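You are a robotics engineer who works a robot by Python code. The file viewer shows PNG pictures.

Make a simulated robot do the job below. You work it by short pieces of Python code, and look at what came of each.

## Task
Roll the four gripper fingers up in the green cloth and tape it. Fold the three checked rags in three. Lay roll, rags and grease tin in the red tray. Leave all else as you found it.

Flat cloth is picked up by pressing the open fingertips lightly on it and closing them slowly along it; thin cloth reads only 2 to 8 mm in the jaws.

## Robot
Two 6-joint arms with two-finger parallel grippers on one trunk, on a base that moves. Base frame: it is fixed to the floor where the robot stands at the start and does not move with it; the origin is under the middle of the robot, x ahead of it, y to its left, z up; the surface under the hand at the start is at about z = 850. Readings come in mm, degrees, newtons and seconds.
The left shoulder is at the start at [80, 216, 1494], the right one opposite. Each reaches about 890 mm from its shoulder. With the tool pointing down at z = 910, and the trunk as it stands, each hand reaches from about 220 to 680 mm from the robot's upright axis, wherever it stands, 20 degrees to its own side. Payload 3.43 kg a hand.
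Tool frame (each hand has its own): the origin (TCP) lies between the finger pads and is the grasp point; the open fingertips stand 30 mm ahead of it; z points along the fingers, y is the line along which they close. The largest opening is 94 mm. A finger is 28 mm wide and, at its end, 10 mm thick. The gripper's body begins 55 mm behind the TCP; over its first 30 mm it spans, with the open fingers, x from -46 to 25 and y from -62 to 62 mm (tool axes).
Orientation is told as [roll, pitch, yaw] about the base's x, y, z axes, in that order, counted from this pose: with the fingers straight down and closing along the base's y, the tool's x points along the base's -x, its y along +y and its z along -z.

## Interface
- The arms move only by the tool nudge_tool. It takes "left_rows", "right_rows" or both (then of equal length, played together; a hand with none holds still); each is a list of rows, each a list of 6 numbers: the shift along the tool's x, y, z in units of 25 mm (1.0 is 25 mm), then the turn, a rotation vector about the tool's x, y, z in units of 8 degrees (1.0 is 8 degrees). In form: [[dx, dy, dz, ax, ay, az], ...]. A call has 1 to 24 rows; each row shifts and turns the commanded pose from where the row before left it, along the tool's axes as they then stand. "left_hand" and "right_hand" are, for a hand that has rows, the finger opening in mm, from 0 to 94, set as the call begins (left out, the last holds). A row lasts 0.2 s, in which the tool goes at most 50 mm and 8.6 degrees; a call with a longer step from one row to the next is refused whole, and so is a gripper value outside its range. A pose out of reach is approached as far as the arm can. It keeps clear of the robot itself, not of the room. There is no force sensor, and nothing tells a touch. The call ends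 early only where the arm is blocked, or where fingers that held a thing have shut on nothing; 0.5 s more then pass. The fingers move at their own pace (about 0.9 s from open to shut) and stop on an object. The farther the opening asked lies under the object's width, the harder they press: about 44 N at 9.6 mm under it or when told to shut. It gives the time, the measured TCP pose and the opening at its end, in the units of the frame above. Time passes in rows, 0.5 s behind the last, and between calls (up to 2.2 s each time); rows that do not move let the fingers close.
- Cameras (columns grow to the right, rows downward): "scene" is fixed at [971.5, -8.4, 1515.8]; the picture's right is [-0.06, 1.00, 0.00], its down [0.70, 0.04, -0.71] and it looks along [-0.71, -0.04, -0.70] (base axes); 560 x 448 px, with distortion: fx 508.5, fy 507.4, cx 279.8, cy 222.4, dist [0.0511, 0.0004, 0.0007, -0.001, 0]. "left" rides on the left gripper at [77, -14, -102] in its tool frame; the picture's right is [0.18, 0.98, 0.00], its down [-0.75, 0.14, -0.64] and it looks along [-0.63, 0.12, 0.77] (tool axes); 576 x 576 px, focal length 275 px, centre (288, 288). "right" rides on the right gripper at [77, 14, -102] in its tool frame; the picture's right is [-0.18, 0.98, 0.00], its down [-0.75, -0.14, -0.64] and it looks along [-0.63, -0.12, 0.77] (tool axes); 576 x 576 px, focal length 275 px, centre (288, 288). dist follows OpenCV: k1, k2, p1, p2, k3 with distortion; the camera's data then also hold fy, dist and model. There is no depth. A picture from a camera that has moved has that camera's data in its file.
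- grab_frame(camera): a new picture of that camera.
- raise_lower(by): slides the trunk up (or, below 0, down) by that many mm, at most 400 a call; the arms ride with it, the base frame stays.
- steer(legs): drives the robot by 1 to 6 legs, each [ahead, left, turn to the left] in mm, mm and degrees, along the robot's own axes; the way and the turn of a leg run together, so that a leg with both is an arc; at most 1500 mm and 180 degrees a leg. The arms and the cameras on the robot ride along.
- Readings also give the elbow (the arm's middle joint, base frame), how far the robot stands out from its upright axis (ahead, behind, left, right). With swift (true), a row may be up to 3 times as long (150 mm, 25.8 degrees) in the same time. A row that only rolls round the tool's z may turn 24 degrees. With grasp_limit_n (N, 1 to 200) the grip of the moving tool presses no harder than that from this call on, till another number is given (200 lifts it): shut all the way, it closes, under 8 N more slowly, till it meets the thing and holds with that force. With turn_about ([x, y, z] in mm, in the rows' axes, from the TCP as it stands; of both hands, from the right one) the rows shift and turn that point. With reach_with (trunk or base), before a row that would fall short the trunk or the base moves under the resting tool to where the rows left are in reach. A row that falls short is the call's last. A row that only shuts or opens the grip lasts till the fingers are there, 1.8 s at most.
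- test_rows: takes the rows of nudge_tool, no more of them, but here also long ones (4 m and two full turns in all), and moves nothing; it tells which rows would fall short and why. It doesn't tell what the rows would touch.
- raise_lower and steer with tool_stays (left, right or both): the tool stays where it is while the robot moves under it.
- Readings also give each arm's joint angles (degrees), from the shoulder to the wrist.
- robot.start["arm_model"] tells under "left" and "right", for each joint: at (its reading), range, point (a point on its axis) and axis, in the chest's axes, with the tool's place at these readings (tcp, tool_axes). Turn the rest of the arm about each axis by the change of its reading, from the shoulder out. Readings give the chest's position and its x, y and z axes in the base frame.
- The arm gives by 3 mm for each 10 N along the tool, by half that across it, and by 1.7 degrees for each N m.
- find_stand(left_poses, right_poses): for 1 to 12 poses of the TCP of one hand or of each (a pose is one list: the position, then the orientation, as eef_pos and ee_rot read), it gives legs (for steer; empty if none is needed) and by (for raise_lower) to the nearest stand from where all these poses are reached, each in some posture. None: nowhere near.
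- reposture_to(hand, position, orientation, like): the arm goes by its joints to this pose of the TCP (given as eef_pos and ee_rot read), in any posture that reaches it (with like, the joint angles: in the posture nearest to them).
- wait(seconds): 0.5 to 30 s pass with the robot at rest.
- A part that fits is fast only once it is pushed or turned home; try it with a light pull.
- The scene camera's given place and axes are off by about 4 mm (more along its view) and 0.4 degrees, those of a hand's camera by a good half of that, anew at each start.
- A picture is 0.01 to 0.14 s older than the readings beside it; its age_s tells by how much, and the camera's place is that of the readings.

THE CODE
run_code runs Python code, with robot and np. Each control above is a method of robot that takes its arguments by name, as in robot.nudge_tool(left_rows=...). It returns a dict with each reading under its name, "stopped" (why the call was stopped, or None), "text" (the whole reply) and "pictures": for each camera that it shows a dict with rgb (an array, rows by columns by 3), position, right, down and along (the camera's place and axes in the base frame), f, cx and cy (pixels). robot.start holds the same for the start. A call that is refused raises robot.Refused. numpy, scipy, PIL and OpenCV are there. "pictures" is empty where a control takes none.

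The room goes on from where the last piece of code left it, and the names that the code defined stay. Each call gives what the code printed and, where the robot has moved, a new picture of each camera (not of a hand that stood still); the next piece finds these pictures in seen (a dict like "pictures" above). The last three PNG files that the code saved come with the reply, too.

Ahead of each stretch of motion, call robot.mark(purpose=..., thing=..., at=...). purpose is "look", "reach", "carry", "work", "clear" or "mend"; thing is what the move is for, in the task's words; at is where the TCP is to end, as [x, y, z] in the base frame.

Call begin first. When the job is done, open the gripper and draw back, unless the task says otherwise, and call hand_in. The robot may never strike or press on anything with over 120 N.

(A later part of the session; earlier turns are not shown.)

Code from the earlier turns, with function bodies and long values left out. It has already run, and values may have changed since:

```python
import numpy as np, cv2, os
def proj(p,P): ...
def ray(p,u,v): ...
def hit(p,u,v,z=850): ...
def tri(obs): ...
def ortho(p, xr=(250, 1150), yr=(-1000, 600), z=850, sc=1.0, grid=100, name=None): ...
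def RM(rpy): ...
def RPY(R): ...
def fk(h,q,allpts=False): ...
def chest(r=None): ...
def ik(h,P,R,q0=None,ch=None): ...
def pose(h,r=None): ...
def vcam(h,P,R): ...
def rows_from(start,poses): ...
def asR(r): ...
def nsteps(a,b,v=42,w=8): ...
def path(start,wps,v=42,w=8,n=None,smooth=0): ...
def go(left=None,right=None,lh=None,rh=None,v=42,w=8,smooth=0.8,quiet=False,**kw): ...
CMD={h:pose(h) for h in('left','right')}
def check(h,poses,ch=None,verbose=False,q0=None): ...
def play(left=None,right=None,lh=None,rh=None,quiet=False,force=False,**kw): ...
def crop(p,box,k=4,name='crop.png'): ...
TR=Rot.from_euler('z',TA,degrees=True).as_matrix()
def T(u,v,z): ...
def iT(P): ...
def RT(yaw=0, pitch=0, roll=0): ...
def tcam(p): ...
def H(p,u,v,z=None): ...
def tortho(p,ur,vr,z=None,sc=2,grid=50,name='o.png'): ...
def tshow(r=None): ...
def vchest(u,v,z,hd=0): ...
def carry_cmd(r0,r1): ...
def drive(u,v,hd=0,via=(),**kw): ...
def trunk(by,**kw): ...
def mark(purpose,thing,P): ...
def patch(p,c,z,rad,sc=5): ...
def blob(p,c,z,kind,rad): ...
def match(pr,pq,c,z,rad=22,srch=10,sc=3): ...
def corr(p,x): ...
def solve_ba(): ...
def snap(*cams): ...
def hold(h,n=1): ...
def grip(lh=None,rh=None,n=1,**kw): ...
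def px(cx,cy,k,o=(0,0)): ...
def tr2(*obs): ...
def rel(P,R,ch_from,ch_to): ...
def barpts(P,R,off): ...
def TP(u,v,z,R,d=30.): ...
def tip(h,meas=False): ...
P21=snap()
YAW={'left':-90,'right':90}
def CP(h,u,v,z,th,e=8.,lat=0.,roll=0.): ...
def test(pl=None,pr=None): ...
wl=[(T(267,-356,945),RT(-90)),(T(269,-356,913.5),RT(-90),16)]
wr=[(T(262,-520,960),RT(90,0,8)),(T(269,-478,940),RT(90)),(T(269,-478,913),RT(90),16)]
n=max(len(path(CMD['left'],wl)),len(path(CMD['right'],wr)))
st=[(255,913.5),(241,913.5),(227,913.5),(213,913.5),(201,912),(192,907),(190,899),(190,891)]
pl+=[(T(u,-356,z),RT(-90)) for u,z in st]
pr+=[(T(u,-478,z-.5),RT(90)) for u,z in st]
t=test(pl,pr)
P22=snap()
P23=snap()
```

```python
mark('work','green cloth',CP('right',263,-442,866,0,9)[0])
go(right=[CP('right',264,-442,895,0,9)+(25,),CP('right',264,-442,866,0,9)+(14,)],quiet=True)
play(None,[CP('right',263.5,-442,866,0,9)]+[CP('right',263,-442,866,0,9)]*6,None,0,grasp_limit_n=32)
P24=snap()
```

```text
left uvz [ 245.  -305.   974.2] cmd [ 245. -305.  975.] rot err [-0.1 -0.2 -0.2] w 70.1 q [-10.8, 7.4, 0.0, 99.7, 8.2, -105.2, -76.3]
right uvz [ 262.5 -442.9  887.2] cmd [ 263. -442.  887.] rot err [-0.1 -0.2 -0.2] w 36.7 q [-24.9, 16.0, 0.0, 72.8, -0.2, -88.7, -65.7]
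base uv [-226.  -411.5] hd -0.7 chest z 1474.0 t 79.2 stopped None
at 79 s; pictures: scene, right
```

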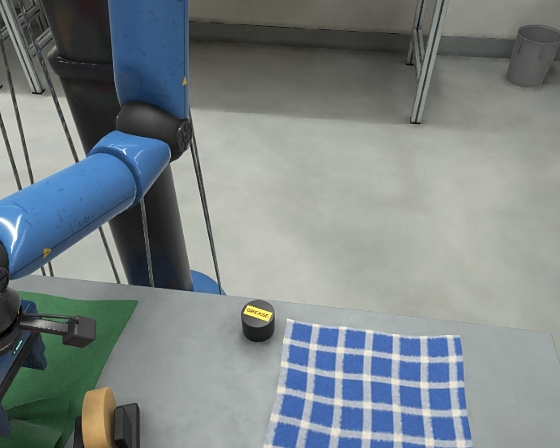

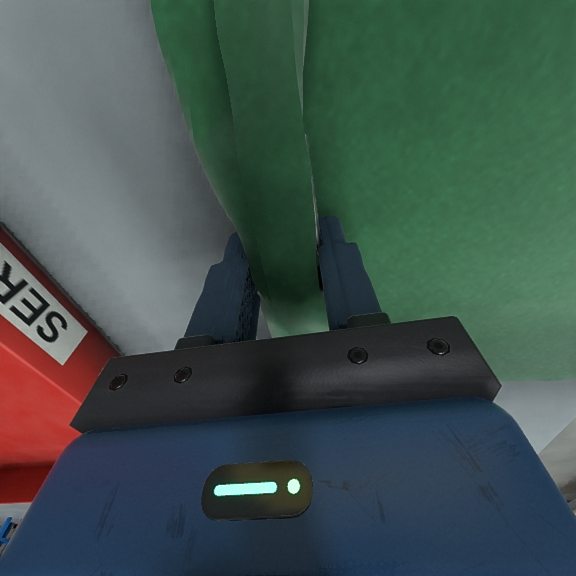

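```python
def cz(th,g,e,base=852.,half=(18.5,14.),clr=3.):
    t=np.radians(abs(th)); return base+max((g+10)*np.sin(t)+e*np.cos(t)+clr,half[0]*np.sin(t)+half[1]*np.cos(t)+clr*min(1,abs(th)/15))
mark('work','green cloth',CP('right',243,-442,885,-68,9)[0])
ths=np.linspace(0,-68,12)[1:]
pr=[CP('right',263-20*abs(t)/68,-442,cz(t,19.3,9),t,9) for t in ths]; pr+=[pr[-1]]
pl=path(CMD['left'],[(T(255,-310,975),RT(-90,3,-6),3),CP('left',243,-385,885,14,-48)+(16,)],n=12,smooth=1)
print([round(cz(t,19.3,9)) for t in ths],[iT(p[0]).round().tolist() for p in pl])
t=test(pl,pr); print(t,check('left',pl)); assert 'every' in t
play(pl,pr)
P25=snap()
crop(P25['right'],(130,20,430,340),4,'c1.png'); crop(P25['left'],(150,20,450,340),4,'c2.png')
```

```text
[869, 872, 874, 875, 878, 880, 882, 883, 884, 885, 886] [[247.0, -306.0, 975.0], [249.0, -307.0, 975.0], [251.0, -308.0, 975.0], [253.0, -309.0, 975.0], [254.0, -313.0, 974.0], [256.0, -319.0, 973.0], [257.0, -329.0, 971.0], [258.0, -341.0, 969.0], [259.0, -352.0, 967.0], [260.0, -363.0, 965.0], [261.0, -374.0, 963.0], [262.0, -385.0, 961.0]]
every row is in reach (0, np.float64(4.5), array([ -21.7,   22.8,    0. ,   74.7,    5.6, -110.5,  -66.2]))
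left uvz [ 261.9 -385.1  960.2] cmd [ 261.9 -385.   960.7] rot err [-0.1  0.   0. ] w 70.1 q [-21.7, 22.7, 0.0, 74.9, 5.7, -110.4, -66.2]
right uvz [ 223.2 -443.2  893.3] cmd [ 223.5 -442.   893.4] rot err [ 0.1 -0.1  0.1] w 36.7 q [-45.8, -10.1, 0.0, 80.6, -78.6, -42.0, 5.3]
base uv [-226.  -411.5] hd -0.7 chest z 1474.0 t 82.7 stopped None
at 83 s; pictures: scene, right, left, c1.png, c2.png
```

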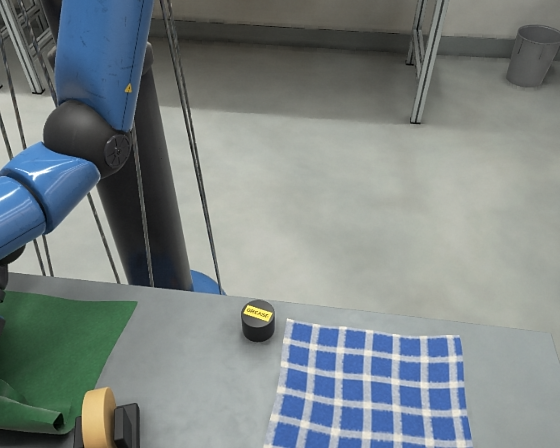

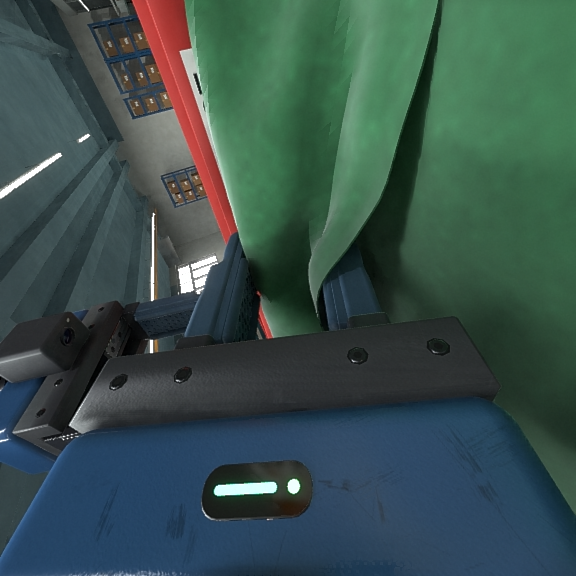

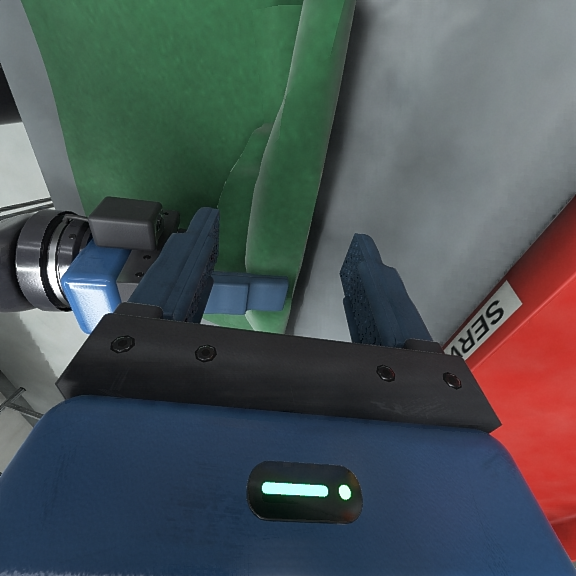

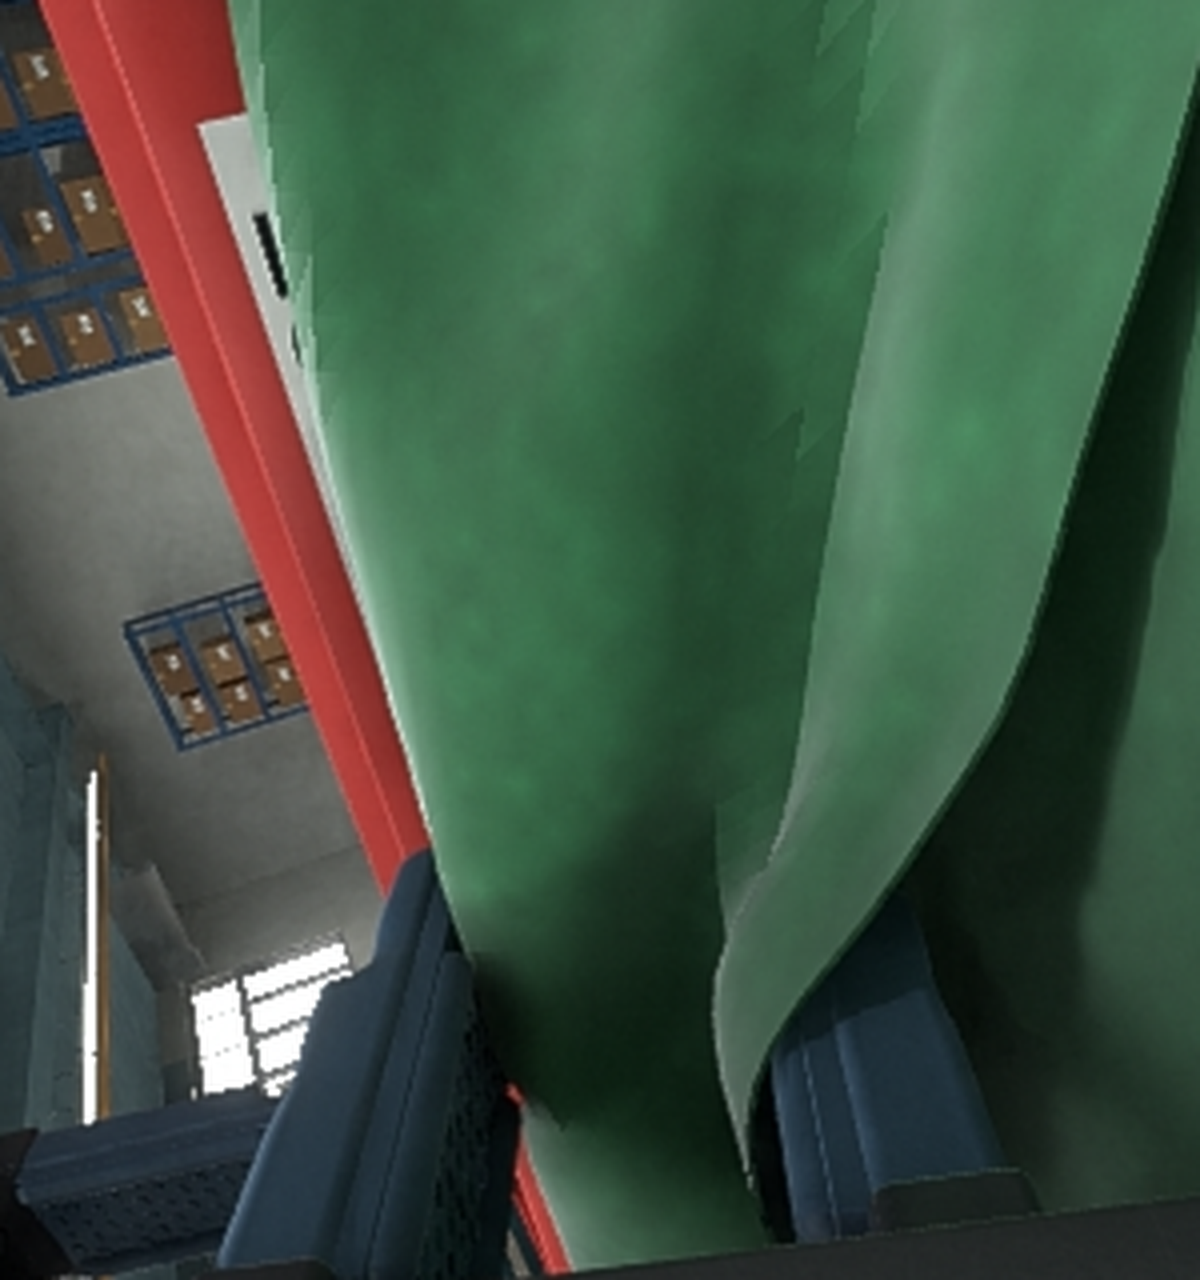

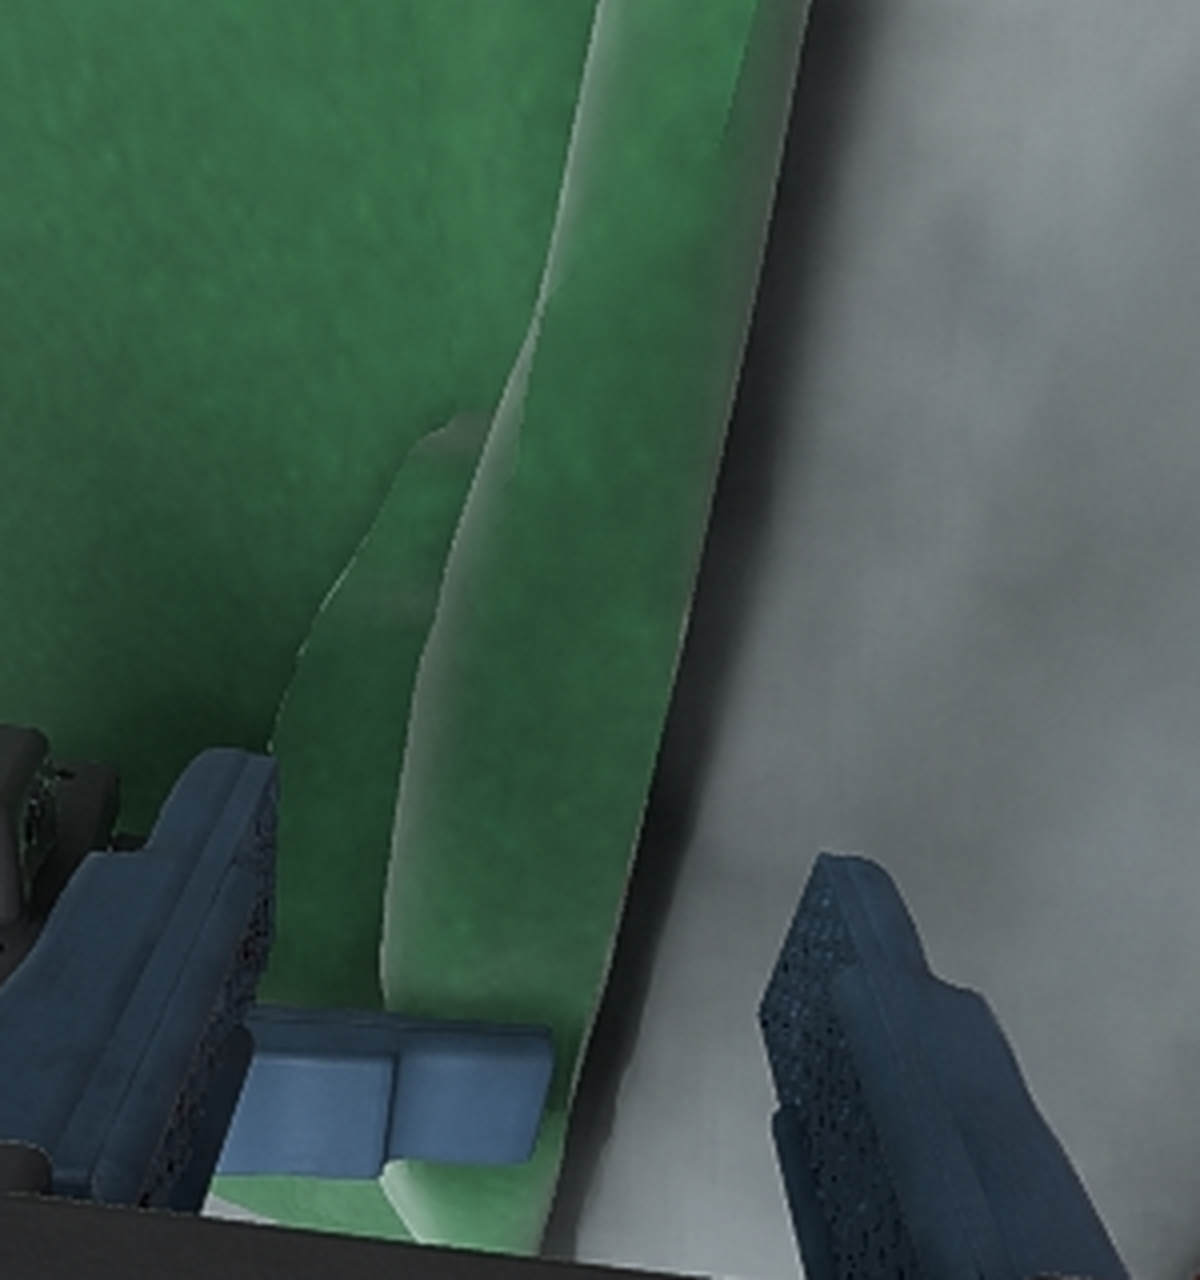

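```python
mark('work','green cloth',CP('left',242.7,-393,885.4,22,13,-1)[0])
pl=path(CMD['left'],[CP('left',242.7,-392,885.4,22,-20,-1)+(18,),CP('left',242.7,-393,885.4,22,13,-1)+(14,)],smooth=.5)
t=test(pl); print(t,len(pl)); assert 'every' in t
play(pl,None,62,quiet=True)
play(hold('left',7),None,0,grasp_limit_n=32)
P26=snap()
crop(P26['right'],(0,20,450,400),3,'c1.png'); crop(P26['left'],(100,20,450,340),3,'c2.png')
```

```text
every row is in reach 4
left uvz [ 247.6 -392.6  900.9] cmd [ 248.1 -393.   901.5] rot err [ 0.2 -0.2 -0. ] w 32.8 q [-22.0, 27.2, 0.0, 55.5, 8.3, -102.9, -66.9]
right uvz [ 222.6 -443.1  893.4] cmd [ 223.5 -442.   893.4] rot err [-0.1 -0.2  0.2] w 36.7 q [-45.9, -10.2, 0.0, 80.6, -78.9, -42.0, 5.4]
base uv [-226.  -411.5] hd -0.7 chest z 1474.0 t 86.7 stopped None
at 87 s; pictures: scene, left, c1.png, c2.png
```

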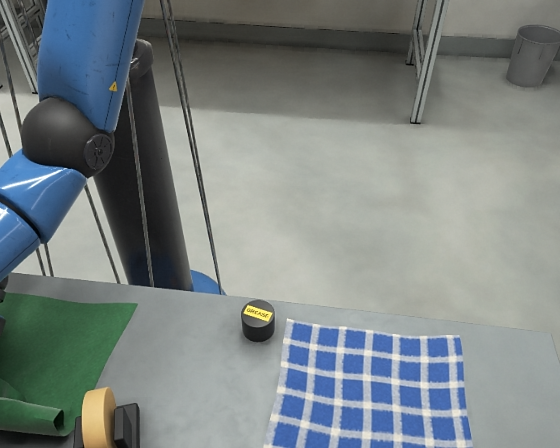

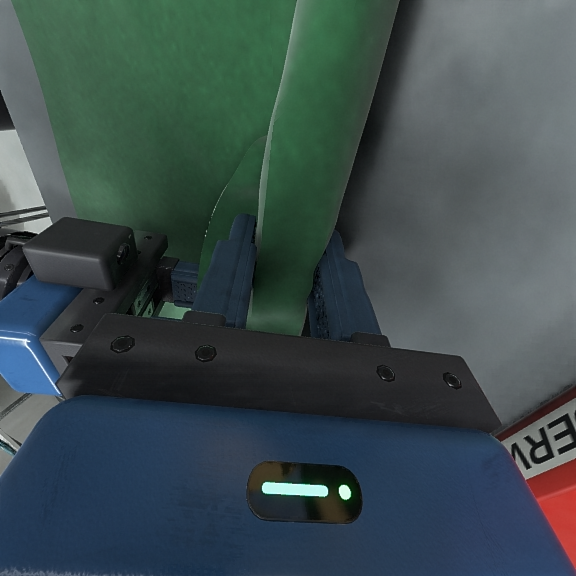

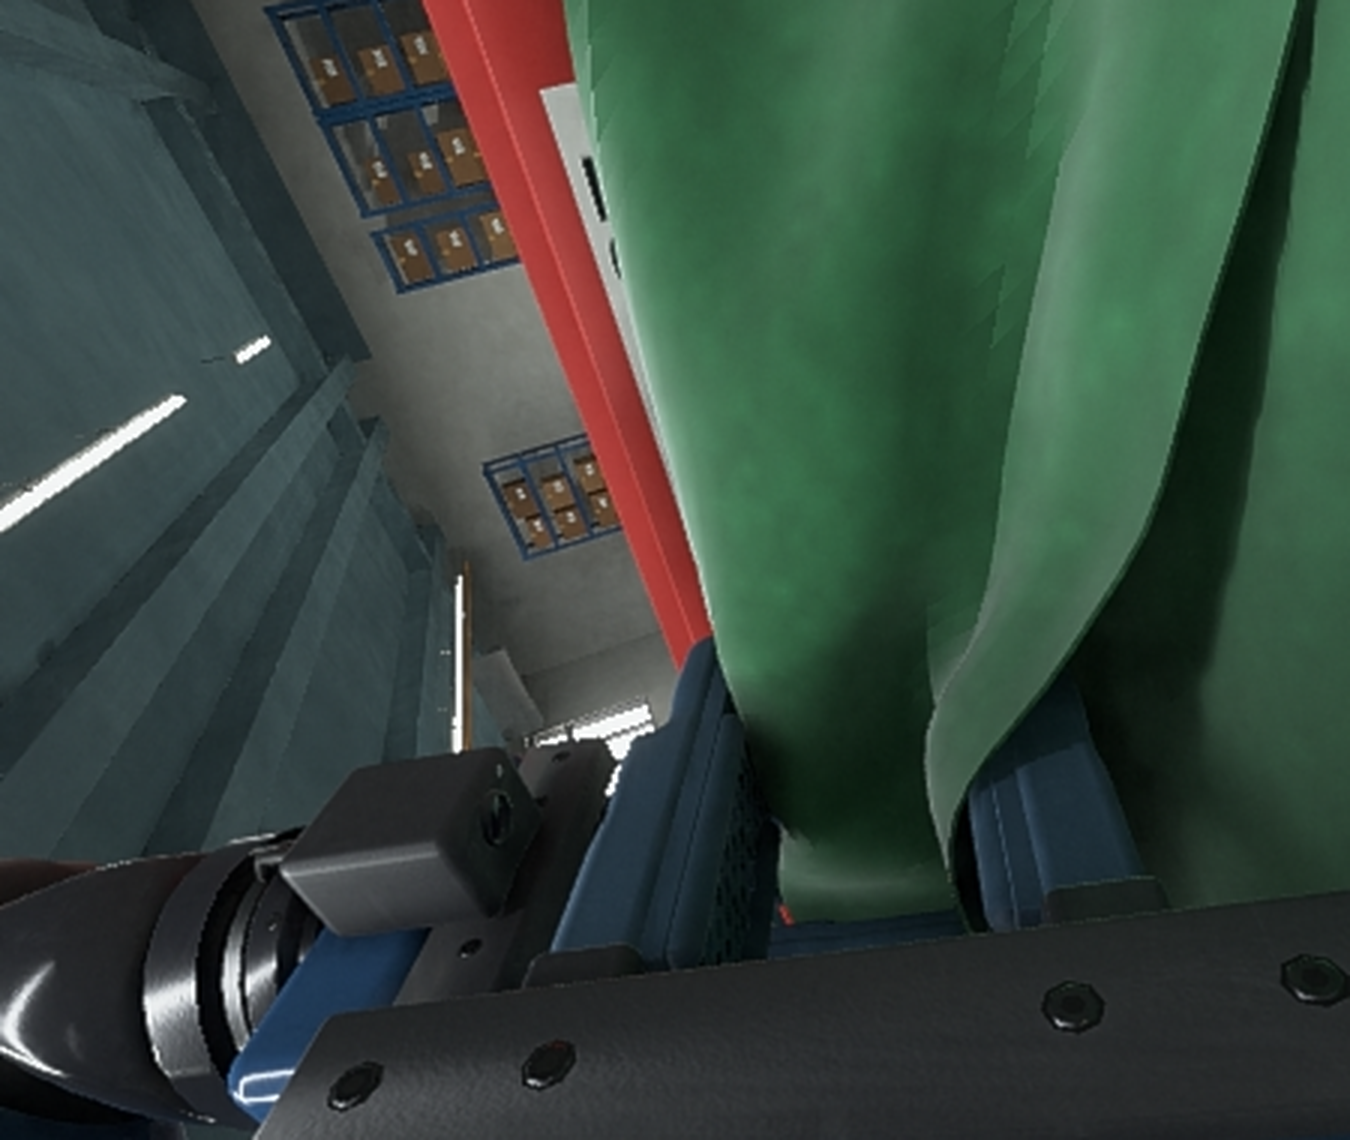

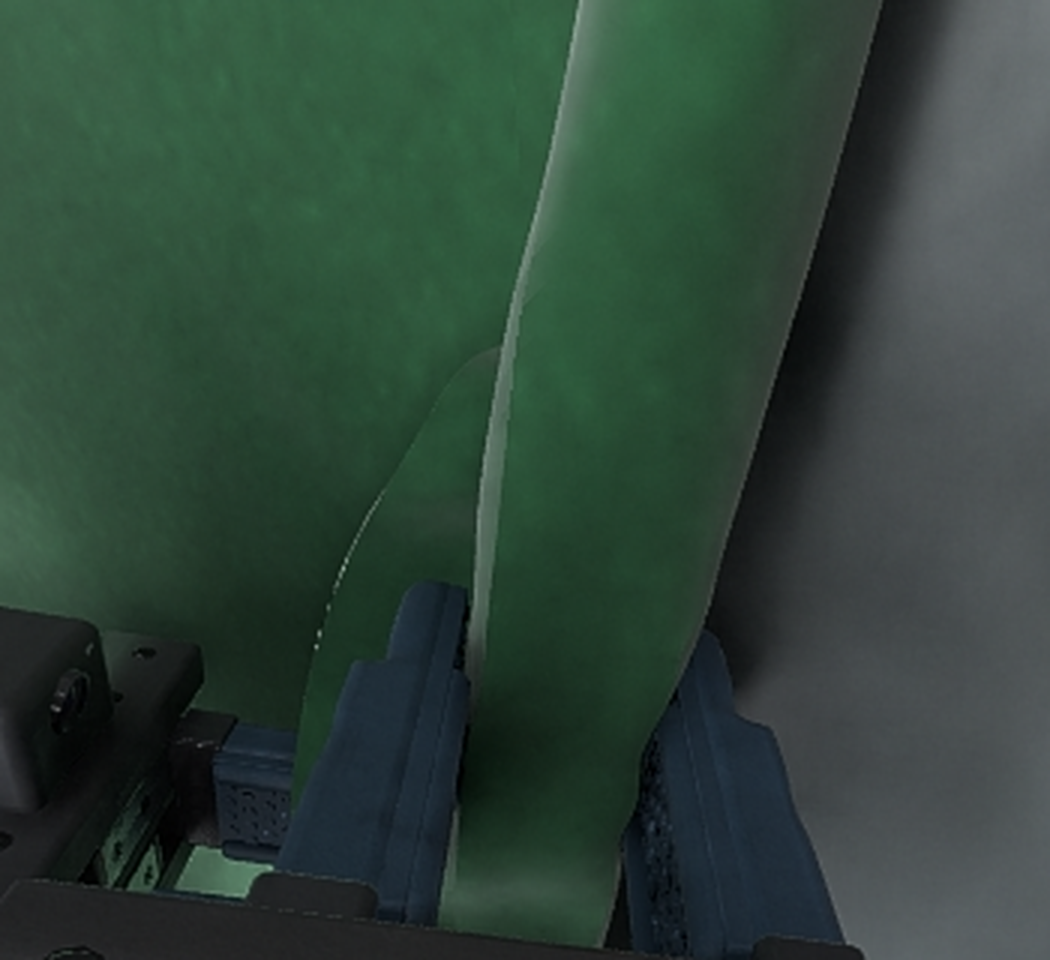

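```python
VG={'left':-393.,'right':-442.}; SG={'left':1,'right':-1}
def roll_step(X,C,u1,eX,latX,eY,latY,wY,z1=886.,th1=-68.,th0=22.,out=88.,eo=-52.,run=True,dv=0.):
    "X holds at th0 and rolls to th1; Y lets go at th0-90, slips out, swings back over the bundle"
    Y='right' if X=='left' else 'left'; u0,z0=C; thY=th0-90
    px_=[CP(X,u0,VG[X],z0+4,th0,eX,latX)]*5
    py=[CP(Y,u0,VG[Y],z0+4,thY,eY,latY),CP(Y,u0,VG[Y],z0+4,thY,eY,latY+1),CP(Y,u0,VG[Y],z0+5,thY,eY-16,latY+1),CP(Y,u0,VG[Y]+SG[Y]*3,z0+7,thY,eY-42,latY),CP(Y,u0,VG[Y]+SG[Y]*25,z0+8,thY+4,eo-4,0)]
    N=13
    vo=np.interp(np.arange(N),[0,1,2,8,10,12],[55,78,out,out,55,5]); eoo=np.interp(np.arange(N),[0,8,12],[eo-5,eo,eo+2])
    tY=np.interp(np.arange(N),[-1,10,12],[thY+4,12,14]); tX=np.interp(np.arange(N),[-1,0,12],[th0,th0-3,th1])
    for i in range(N):
        f=(th0-tX[i])/(th0-th1); u=u0+(u1-u0)*f; z=z0+4+(z1-z0-4)*min(1,2*f)
        px_.append(CP(X,u,VG[X]+dv*f,z,tX[i],eX,latX)); py.append(CP(Y,u,VG[Y]+dv*f+SG[Y]*vo[i],z,tY[i],eoo[i],0))
    pl,pr=(px_,py) if X=='left' else (py,px_)
    t=test(pl,pr); print(t,check(Y,py),check(X,px_))
    if 'every' not in t or not run: return None
    r=play(pl,pr,**{('rh' if Y=='right' else 'lh'):wY})
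    for h in VG: VG[h]+=dv
    return r
mark('work','green cloth',CP('left',230,-393,886,-68,13,-1)[0])
roll_step('left',(242.7,885.4),230,13,-1,9,0,48)
P27=snap()
crop(P27['right'],(100,0,450,340),3,'c1.png'); crop(P27['left'],(100,0,576,400),2,'c2.png')
```

```text
every row is in reach (0, np.float64(2.1), array([ -22.6,   21.2,    0. ,   77.8,    5.6, -111.9,  -66.6])) (0, np.float64(11.3), array([-48.5, -10. ,   0. ,  80.2, -78.2, -45.8,   6.8]))
left uvz [ 213.2 -392.2  890. ] cmd [ 213.9 -393.   891.4] rot err [0.3 0.2 0. ] w 31.5 q [-48.6, -10.1, 0.0, 80.1, -78.0, -46.1, 6.5]
right uvz [ 249.1 -447.4  964.3] cmd [ 249.4 -447.   963.6] rot err [-0.3  0.1  0.2] w 47.7 q [-22.7, 21.2, 0.0, 78.0, 5.3, -112.3, -66.8]
base uv [-226.  -411.5] hd -0.7 chest z 1474.0 t 90.8 stopped None
at 91 s; pictures: scene, right, left, c1.png, c2.png
```

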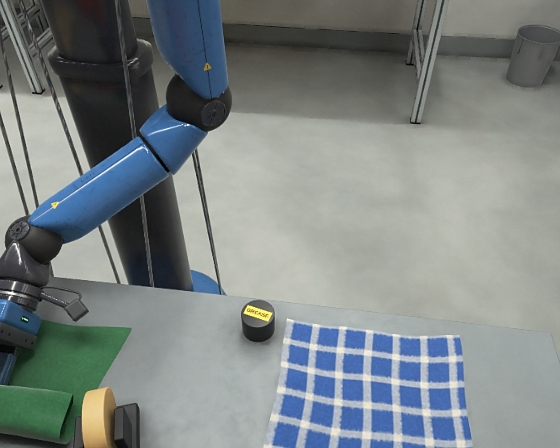

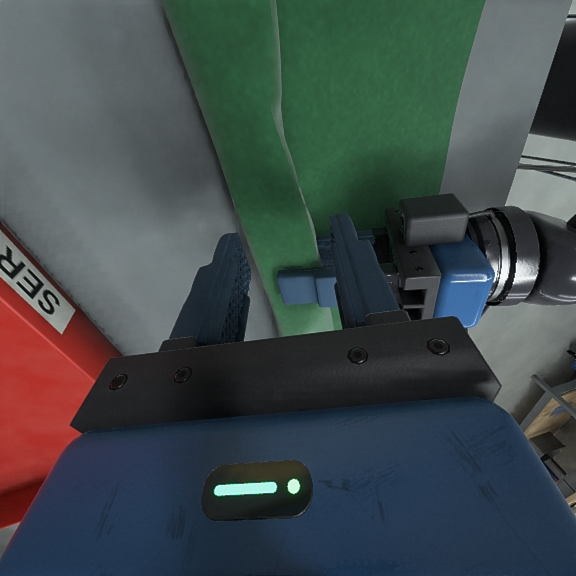

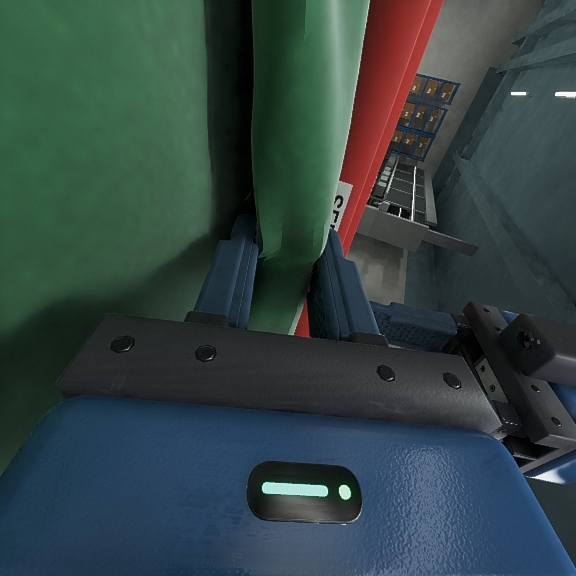

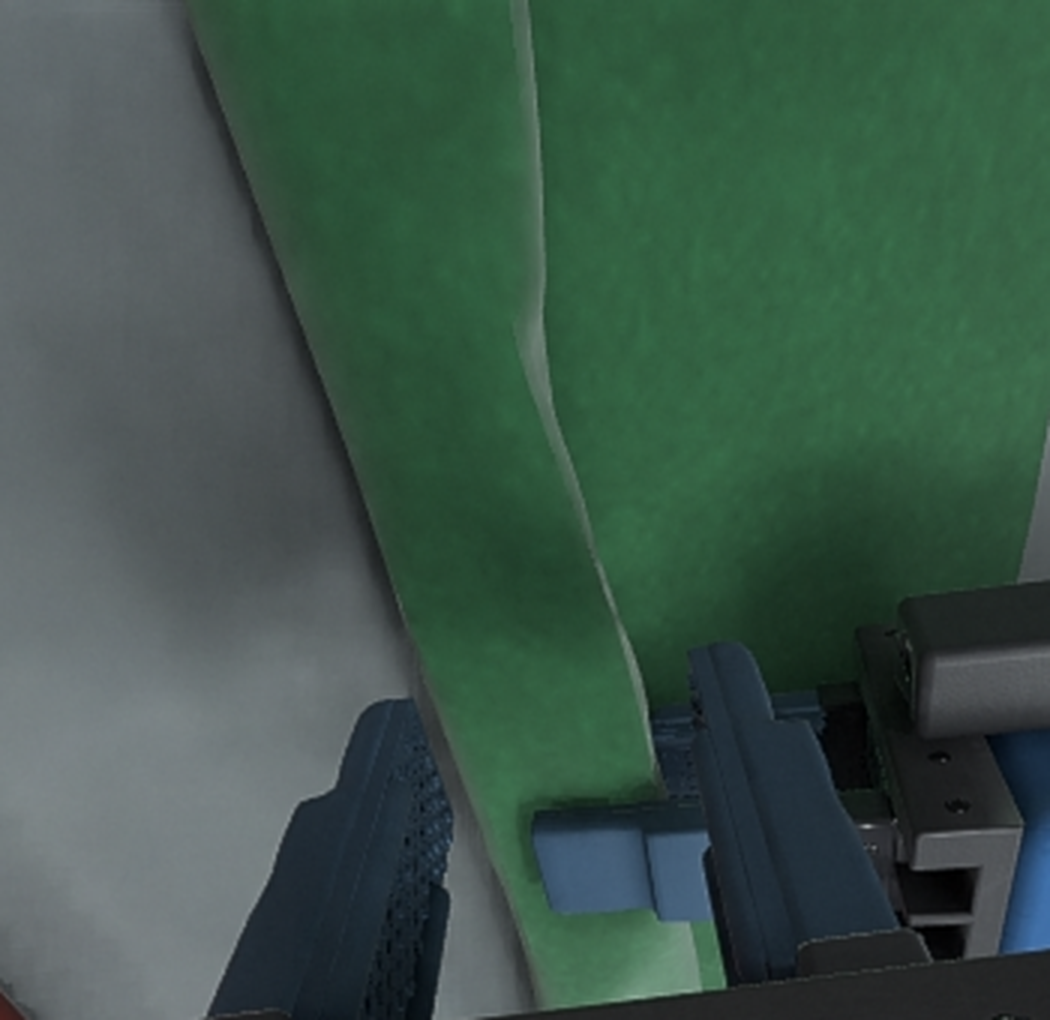

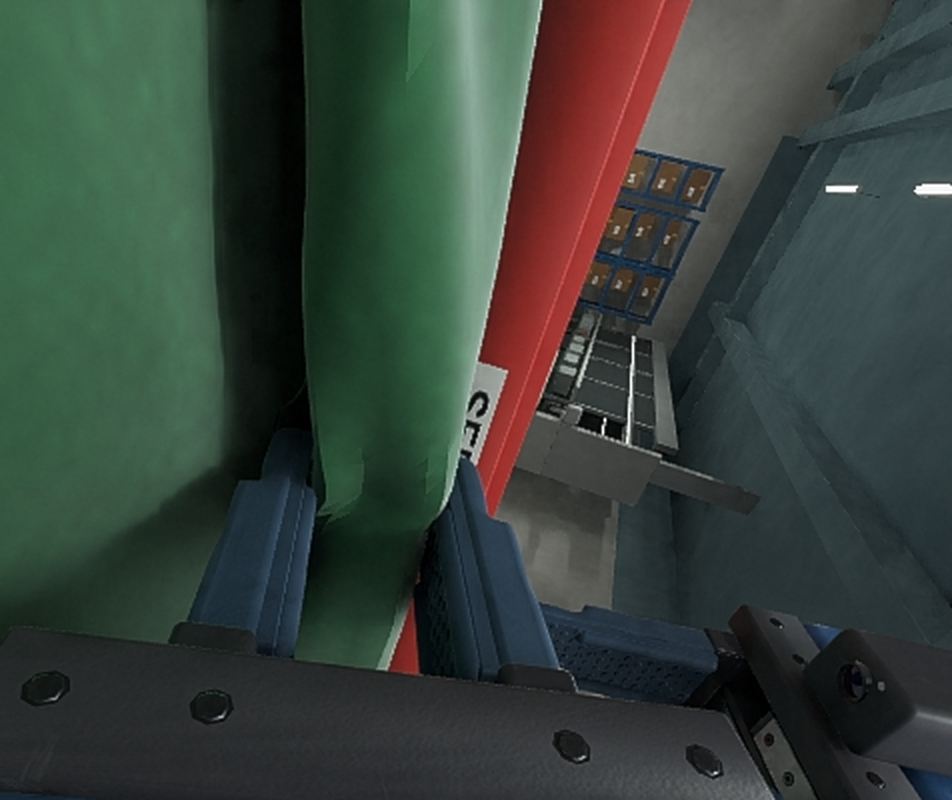

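```python
tortho(P27['right'],(60,300),(-580,-330),z=888,sc=4,grid=10,name='o1.png')
tortho(P27['right'],(20,300),(-580,-330),z=852,sc=3,grid=20,name='o2.png')
crop(P27['scene'],(0,300,150,448),6,'c3.png')
```

```text
at 91 s; pictures: o1.png, o2.png, c3.png
```

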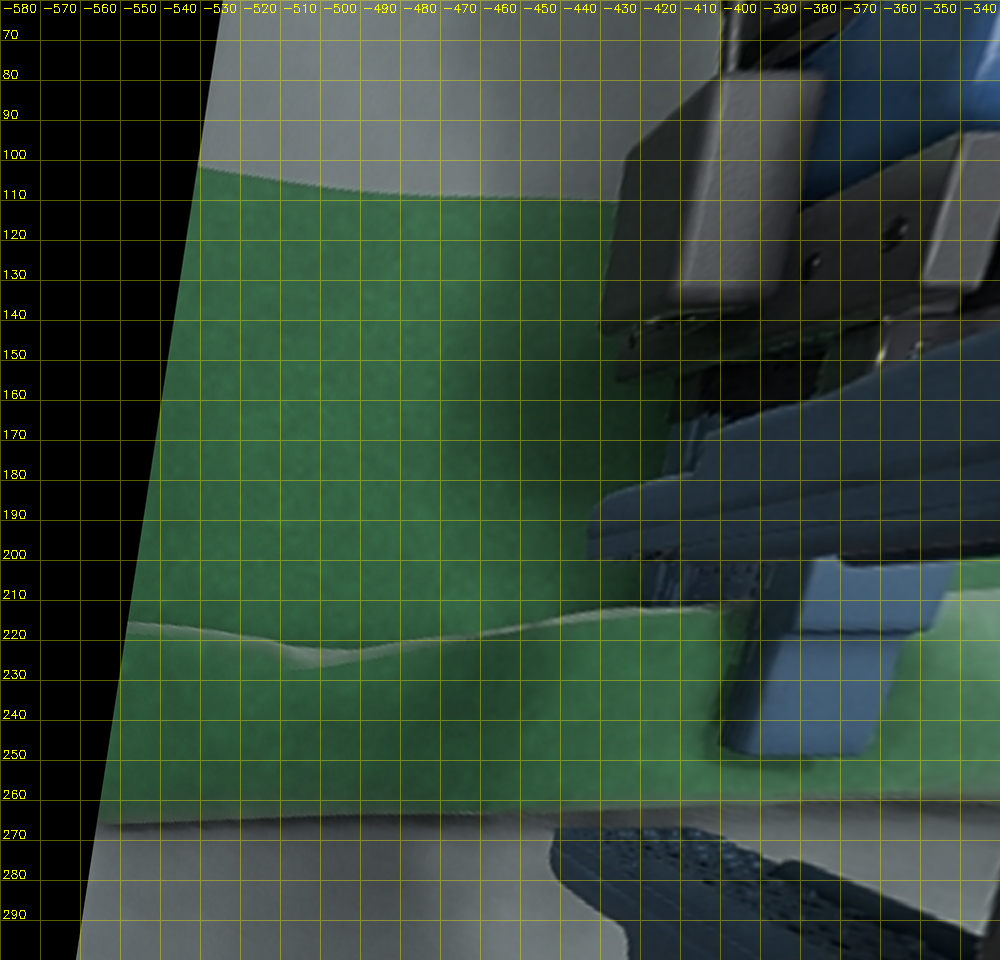

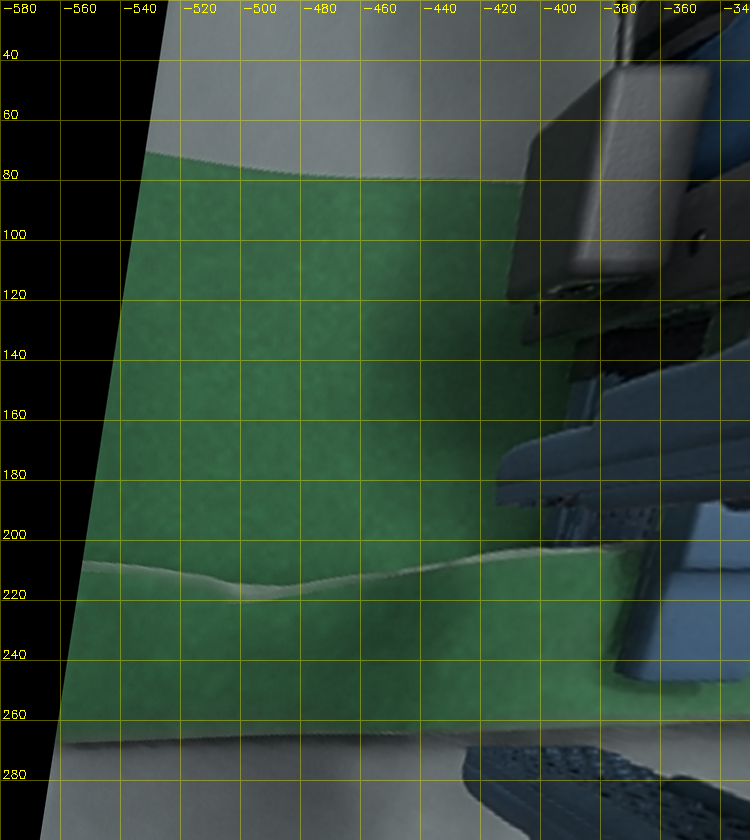

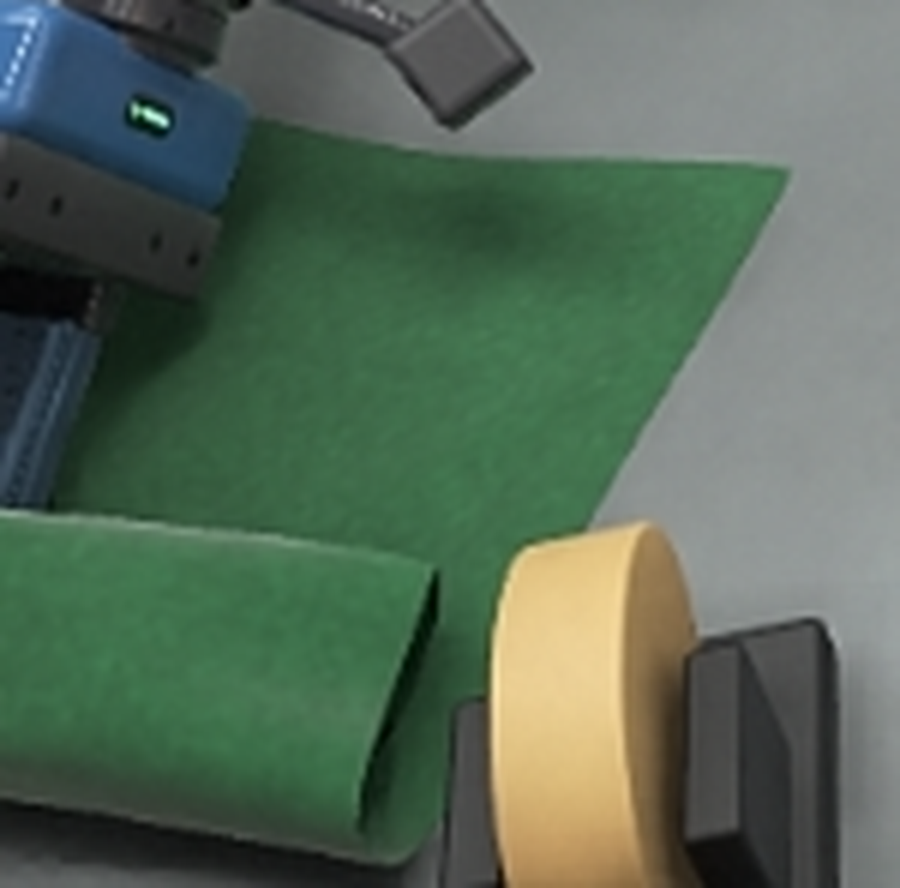

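```python
def Cof(h,e,lat=0.):
    P,R=pose(h); zt=R[:,2]@TR; t=-np.arctan2(zt[0],-zt[2]); c=iT(P+R[:,2]*(30-e))
    return c[0]-lat*np.cos(t),c[2]+lat*np.sin(t)
def takeover(Y,C,e,w,lat=0.,th=22.,f=32,n=6):
    p=path(CMD[Y],[CP(Y,C[0],VG[Y]+SG[Y]*1,C[1],th,-22,lat+2)+(16,),CP(Y,C[0],VG[Y],C[1],th,e,lat+2)+(14,)],smooth=.5)
    p2=[CP(Y,C[0],VG[Y],C[1],th,e,lat+1)]+[CP(Y,C[0],VG[Y],C[1],th,e,lat)]*(n-1)
    a=(lambda q:(q,None)) if Y=='left' else (lambda q:(None,q))
    t=test(*a(p)); assert 'every' in t,t
    k='lh' if Y=='left' else 'rh'
    play(*a(p),quiet=True,grasp_limit_n=200,**{k:w})
    return play(*a(p2),grasp_limit_n=f,**{k:0})
C=Cof('left',13,-1); print(C)
mark('work','green cloth',CP('right',C[0],-442,C[1],22,11)[0])
r=takeover('right',C,11,68)
P28=snap()
crop(P28['right'],(100,0,450,340),3,'c1.png')
```

```text
(np.float64(229.33509562892883), np.float64(884.5026670697052))
left uvz [ 210.9 -392.7  891.2] cmd [ 213.9 -393.   891.4] rot err [ 0.2 -0.2 -0. ] w 31.5 q [-49.1, -10.3, 0.0, 80.3, -78.6, -46.4, 7.2]
right uvz [ 238.8 -443.1  902.5] cmd [ 236.5 -442.   902.1] rot err [-0.4 -0.3 -0.3] w 38.7 q [-22.5, 25.4, 0.0, 58.8, 7.9, -104.4, -67.3]
base uv [-226.  -411.5] hd -0.7 chest z 1474.0 t 94.2 stopped None
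at 94 s; pictures: scene, right, c1.png
```

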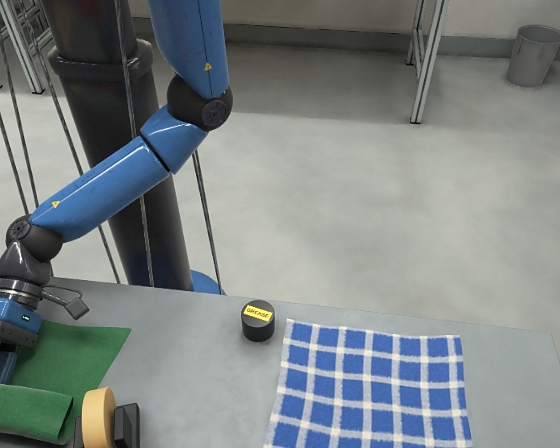

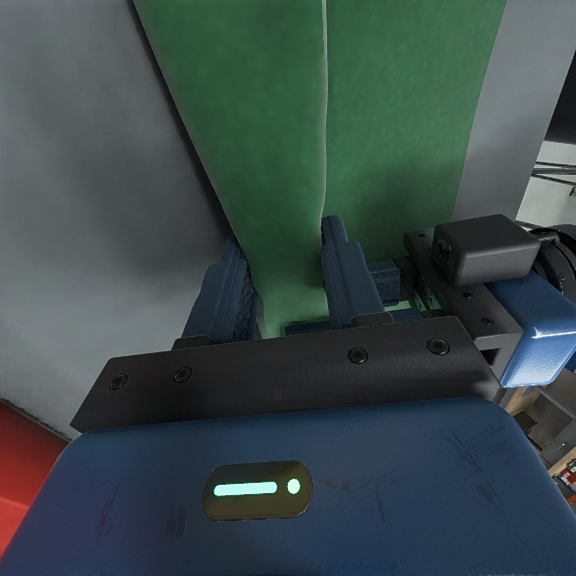

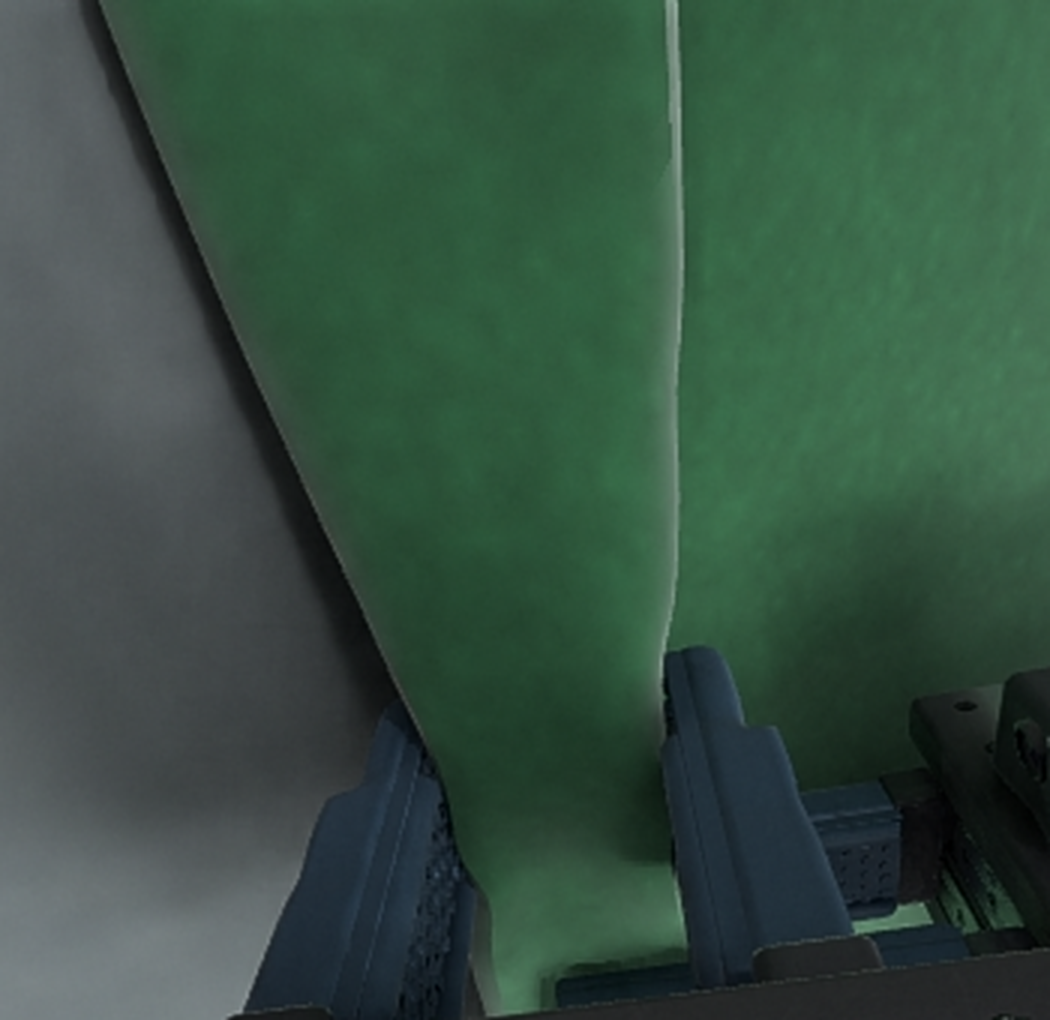

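```python
mark('work','green cloth',CP('right',217,-446,887,-68,11)[0])
roll_step('right',(229.5,884.8),217,11,0,13,-1,44,z1=887.5,dv=-4)
P29=snap()
tortho(P29['left'],(60,300),(-520,-250),z=888,sc=4,grid=10,name='o1.png')
crop(P29['scene'],(0,300,150,448),6,'c3.png')
```

```text
every row is in reach (0, np.float64(1.0), array([ -23.7,   19.3,    0. ,   80.9,    6.2, -112.9,  -63.8])) (0, np.float64(9.7), array([-49.3, -12.9,   0. ,  83.3, -78. , -45.3,   6.2]))
left uvz [ 235.7 -391.7  964.9] cmd [ 236.4 -392.   965.1] rot err [ 0.1 -0.   0.2] w 44.5 q [-23.7, 19.1, 0.0, 81.2, 6.2, -113.0, -63.5]
right uvz [ 198.7 -446.2  894.6] cmd [ 199.4 -446.   894.6] rot err [-0.2  0.5 -0. ] w 38.0 q [-49.4, -13.1, 0.0, 83.9, -77.0, -45.5, 5.1]
base uv [-226.  -411.5] hd -0.7 chest z 1474.0 t 98.4 stopped None
at 98 s; pictures: scene, right, left, o1.png, c3.png
```

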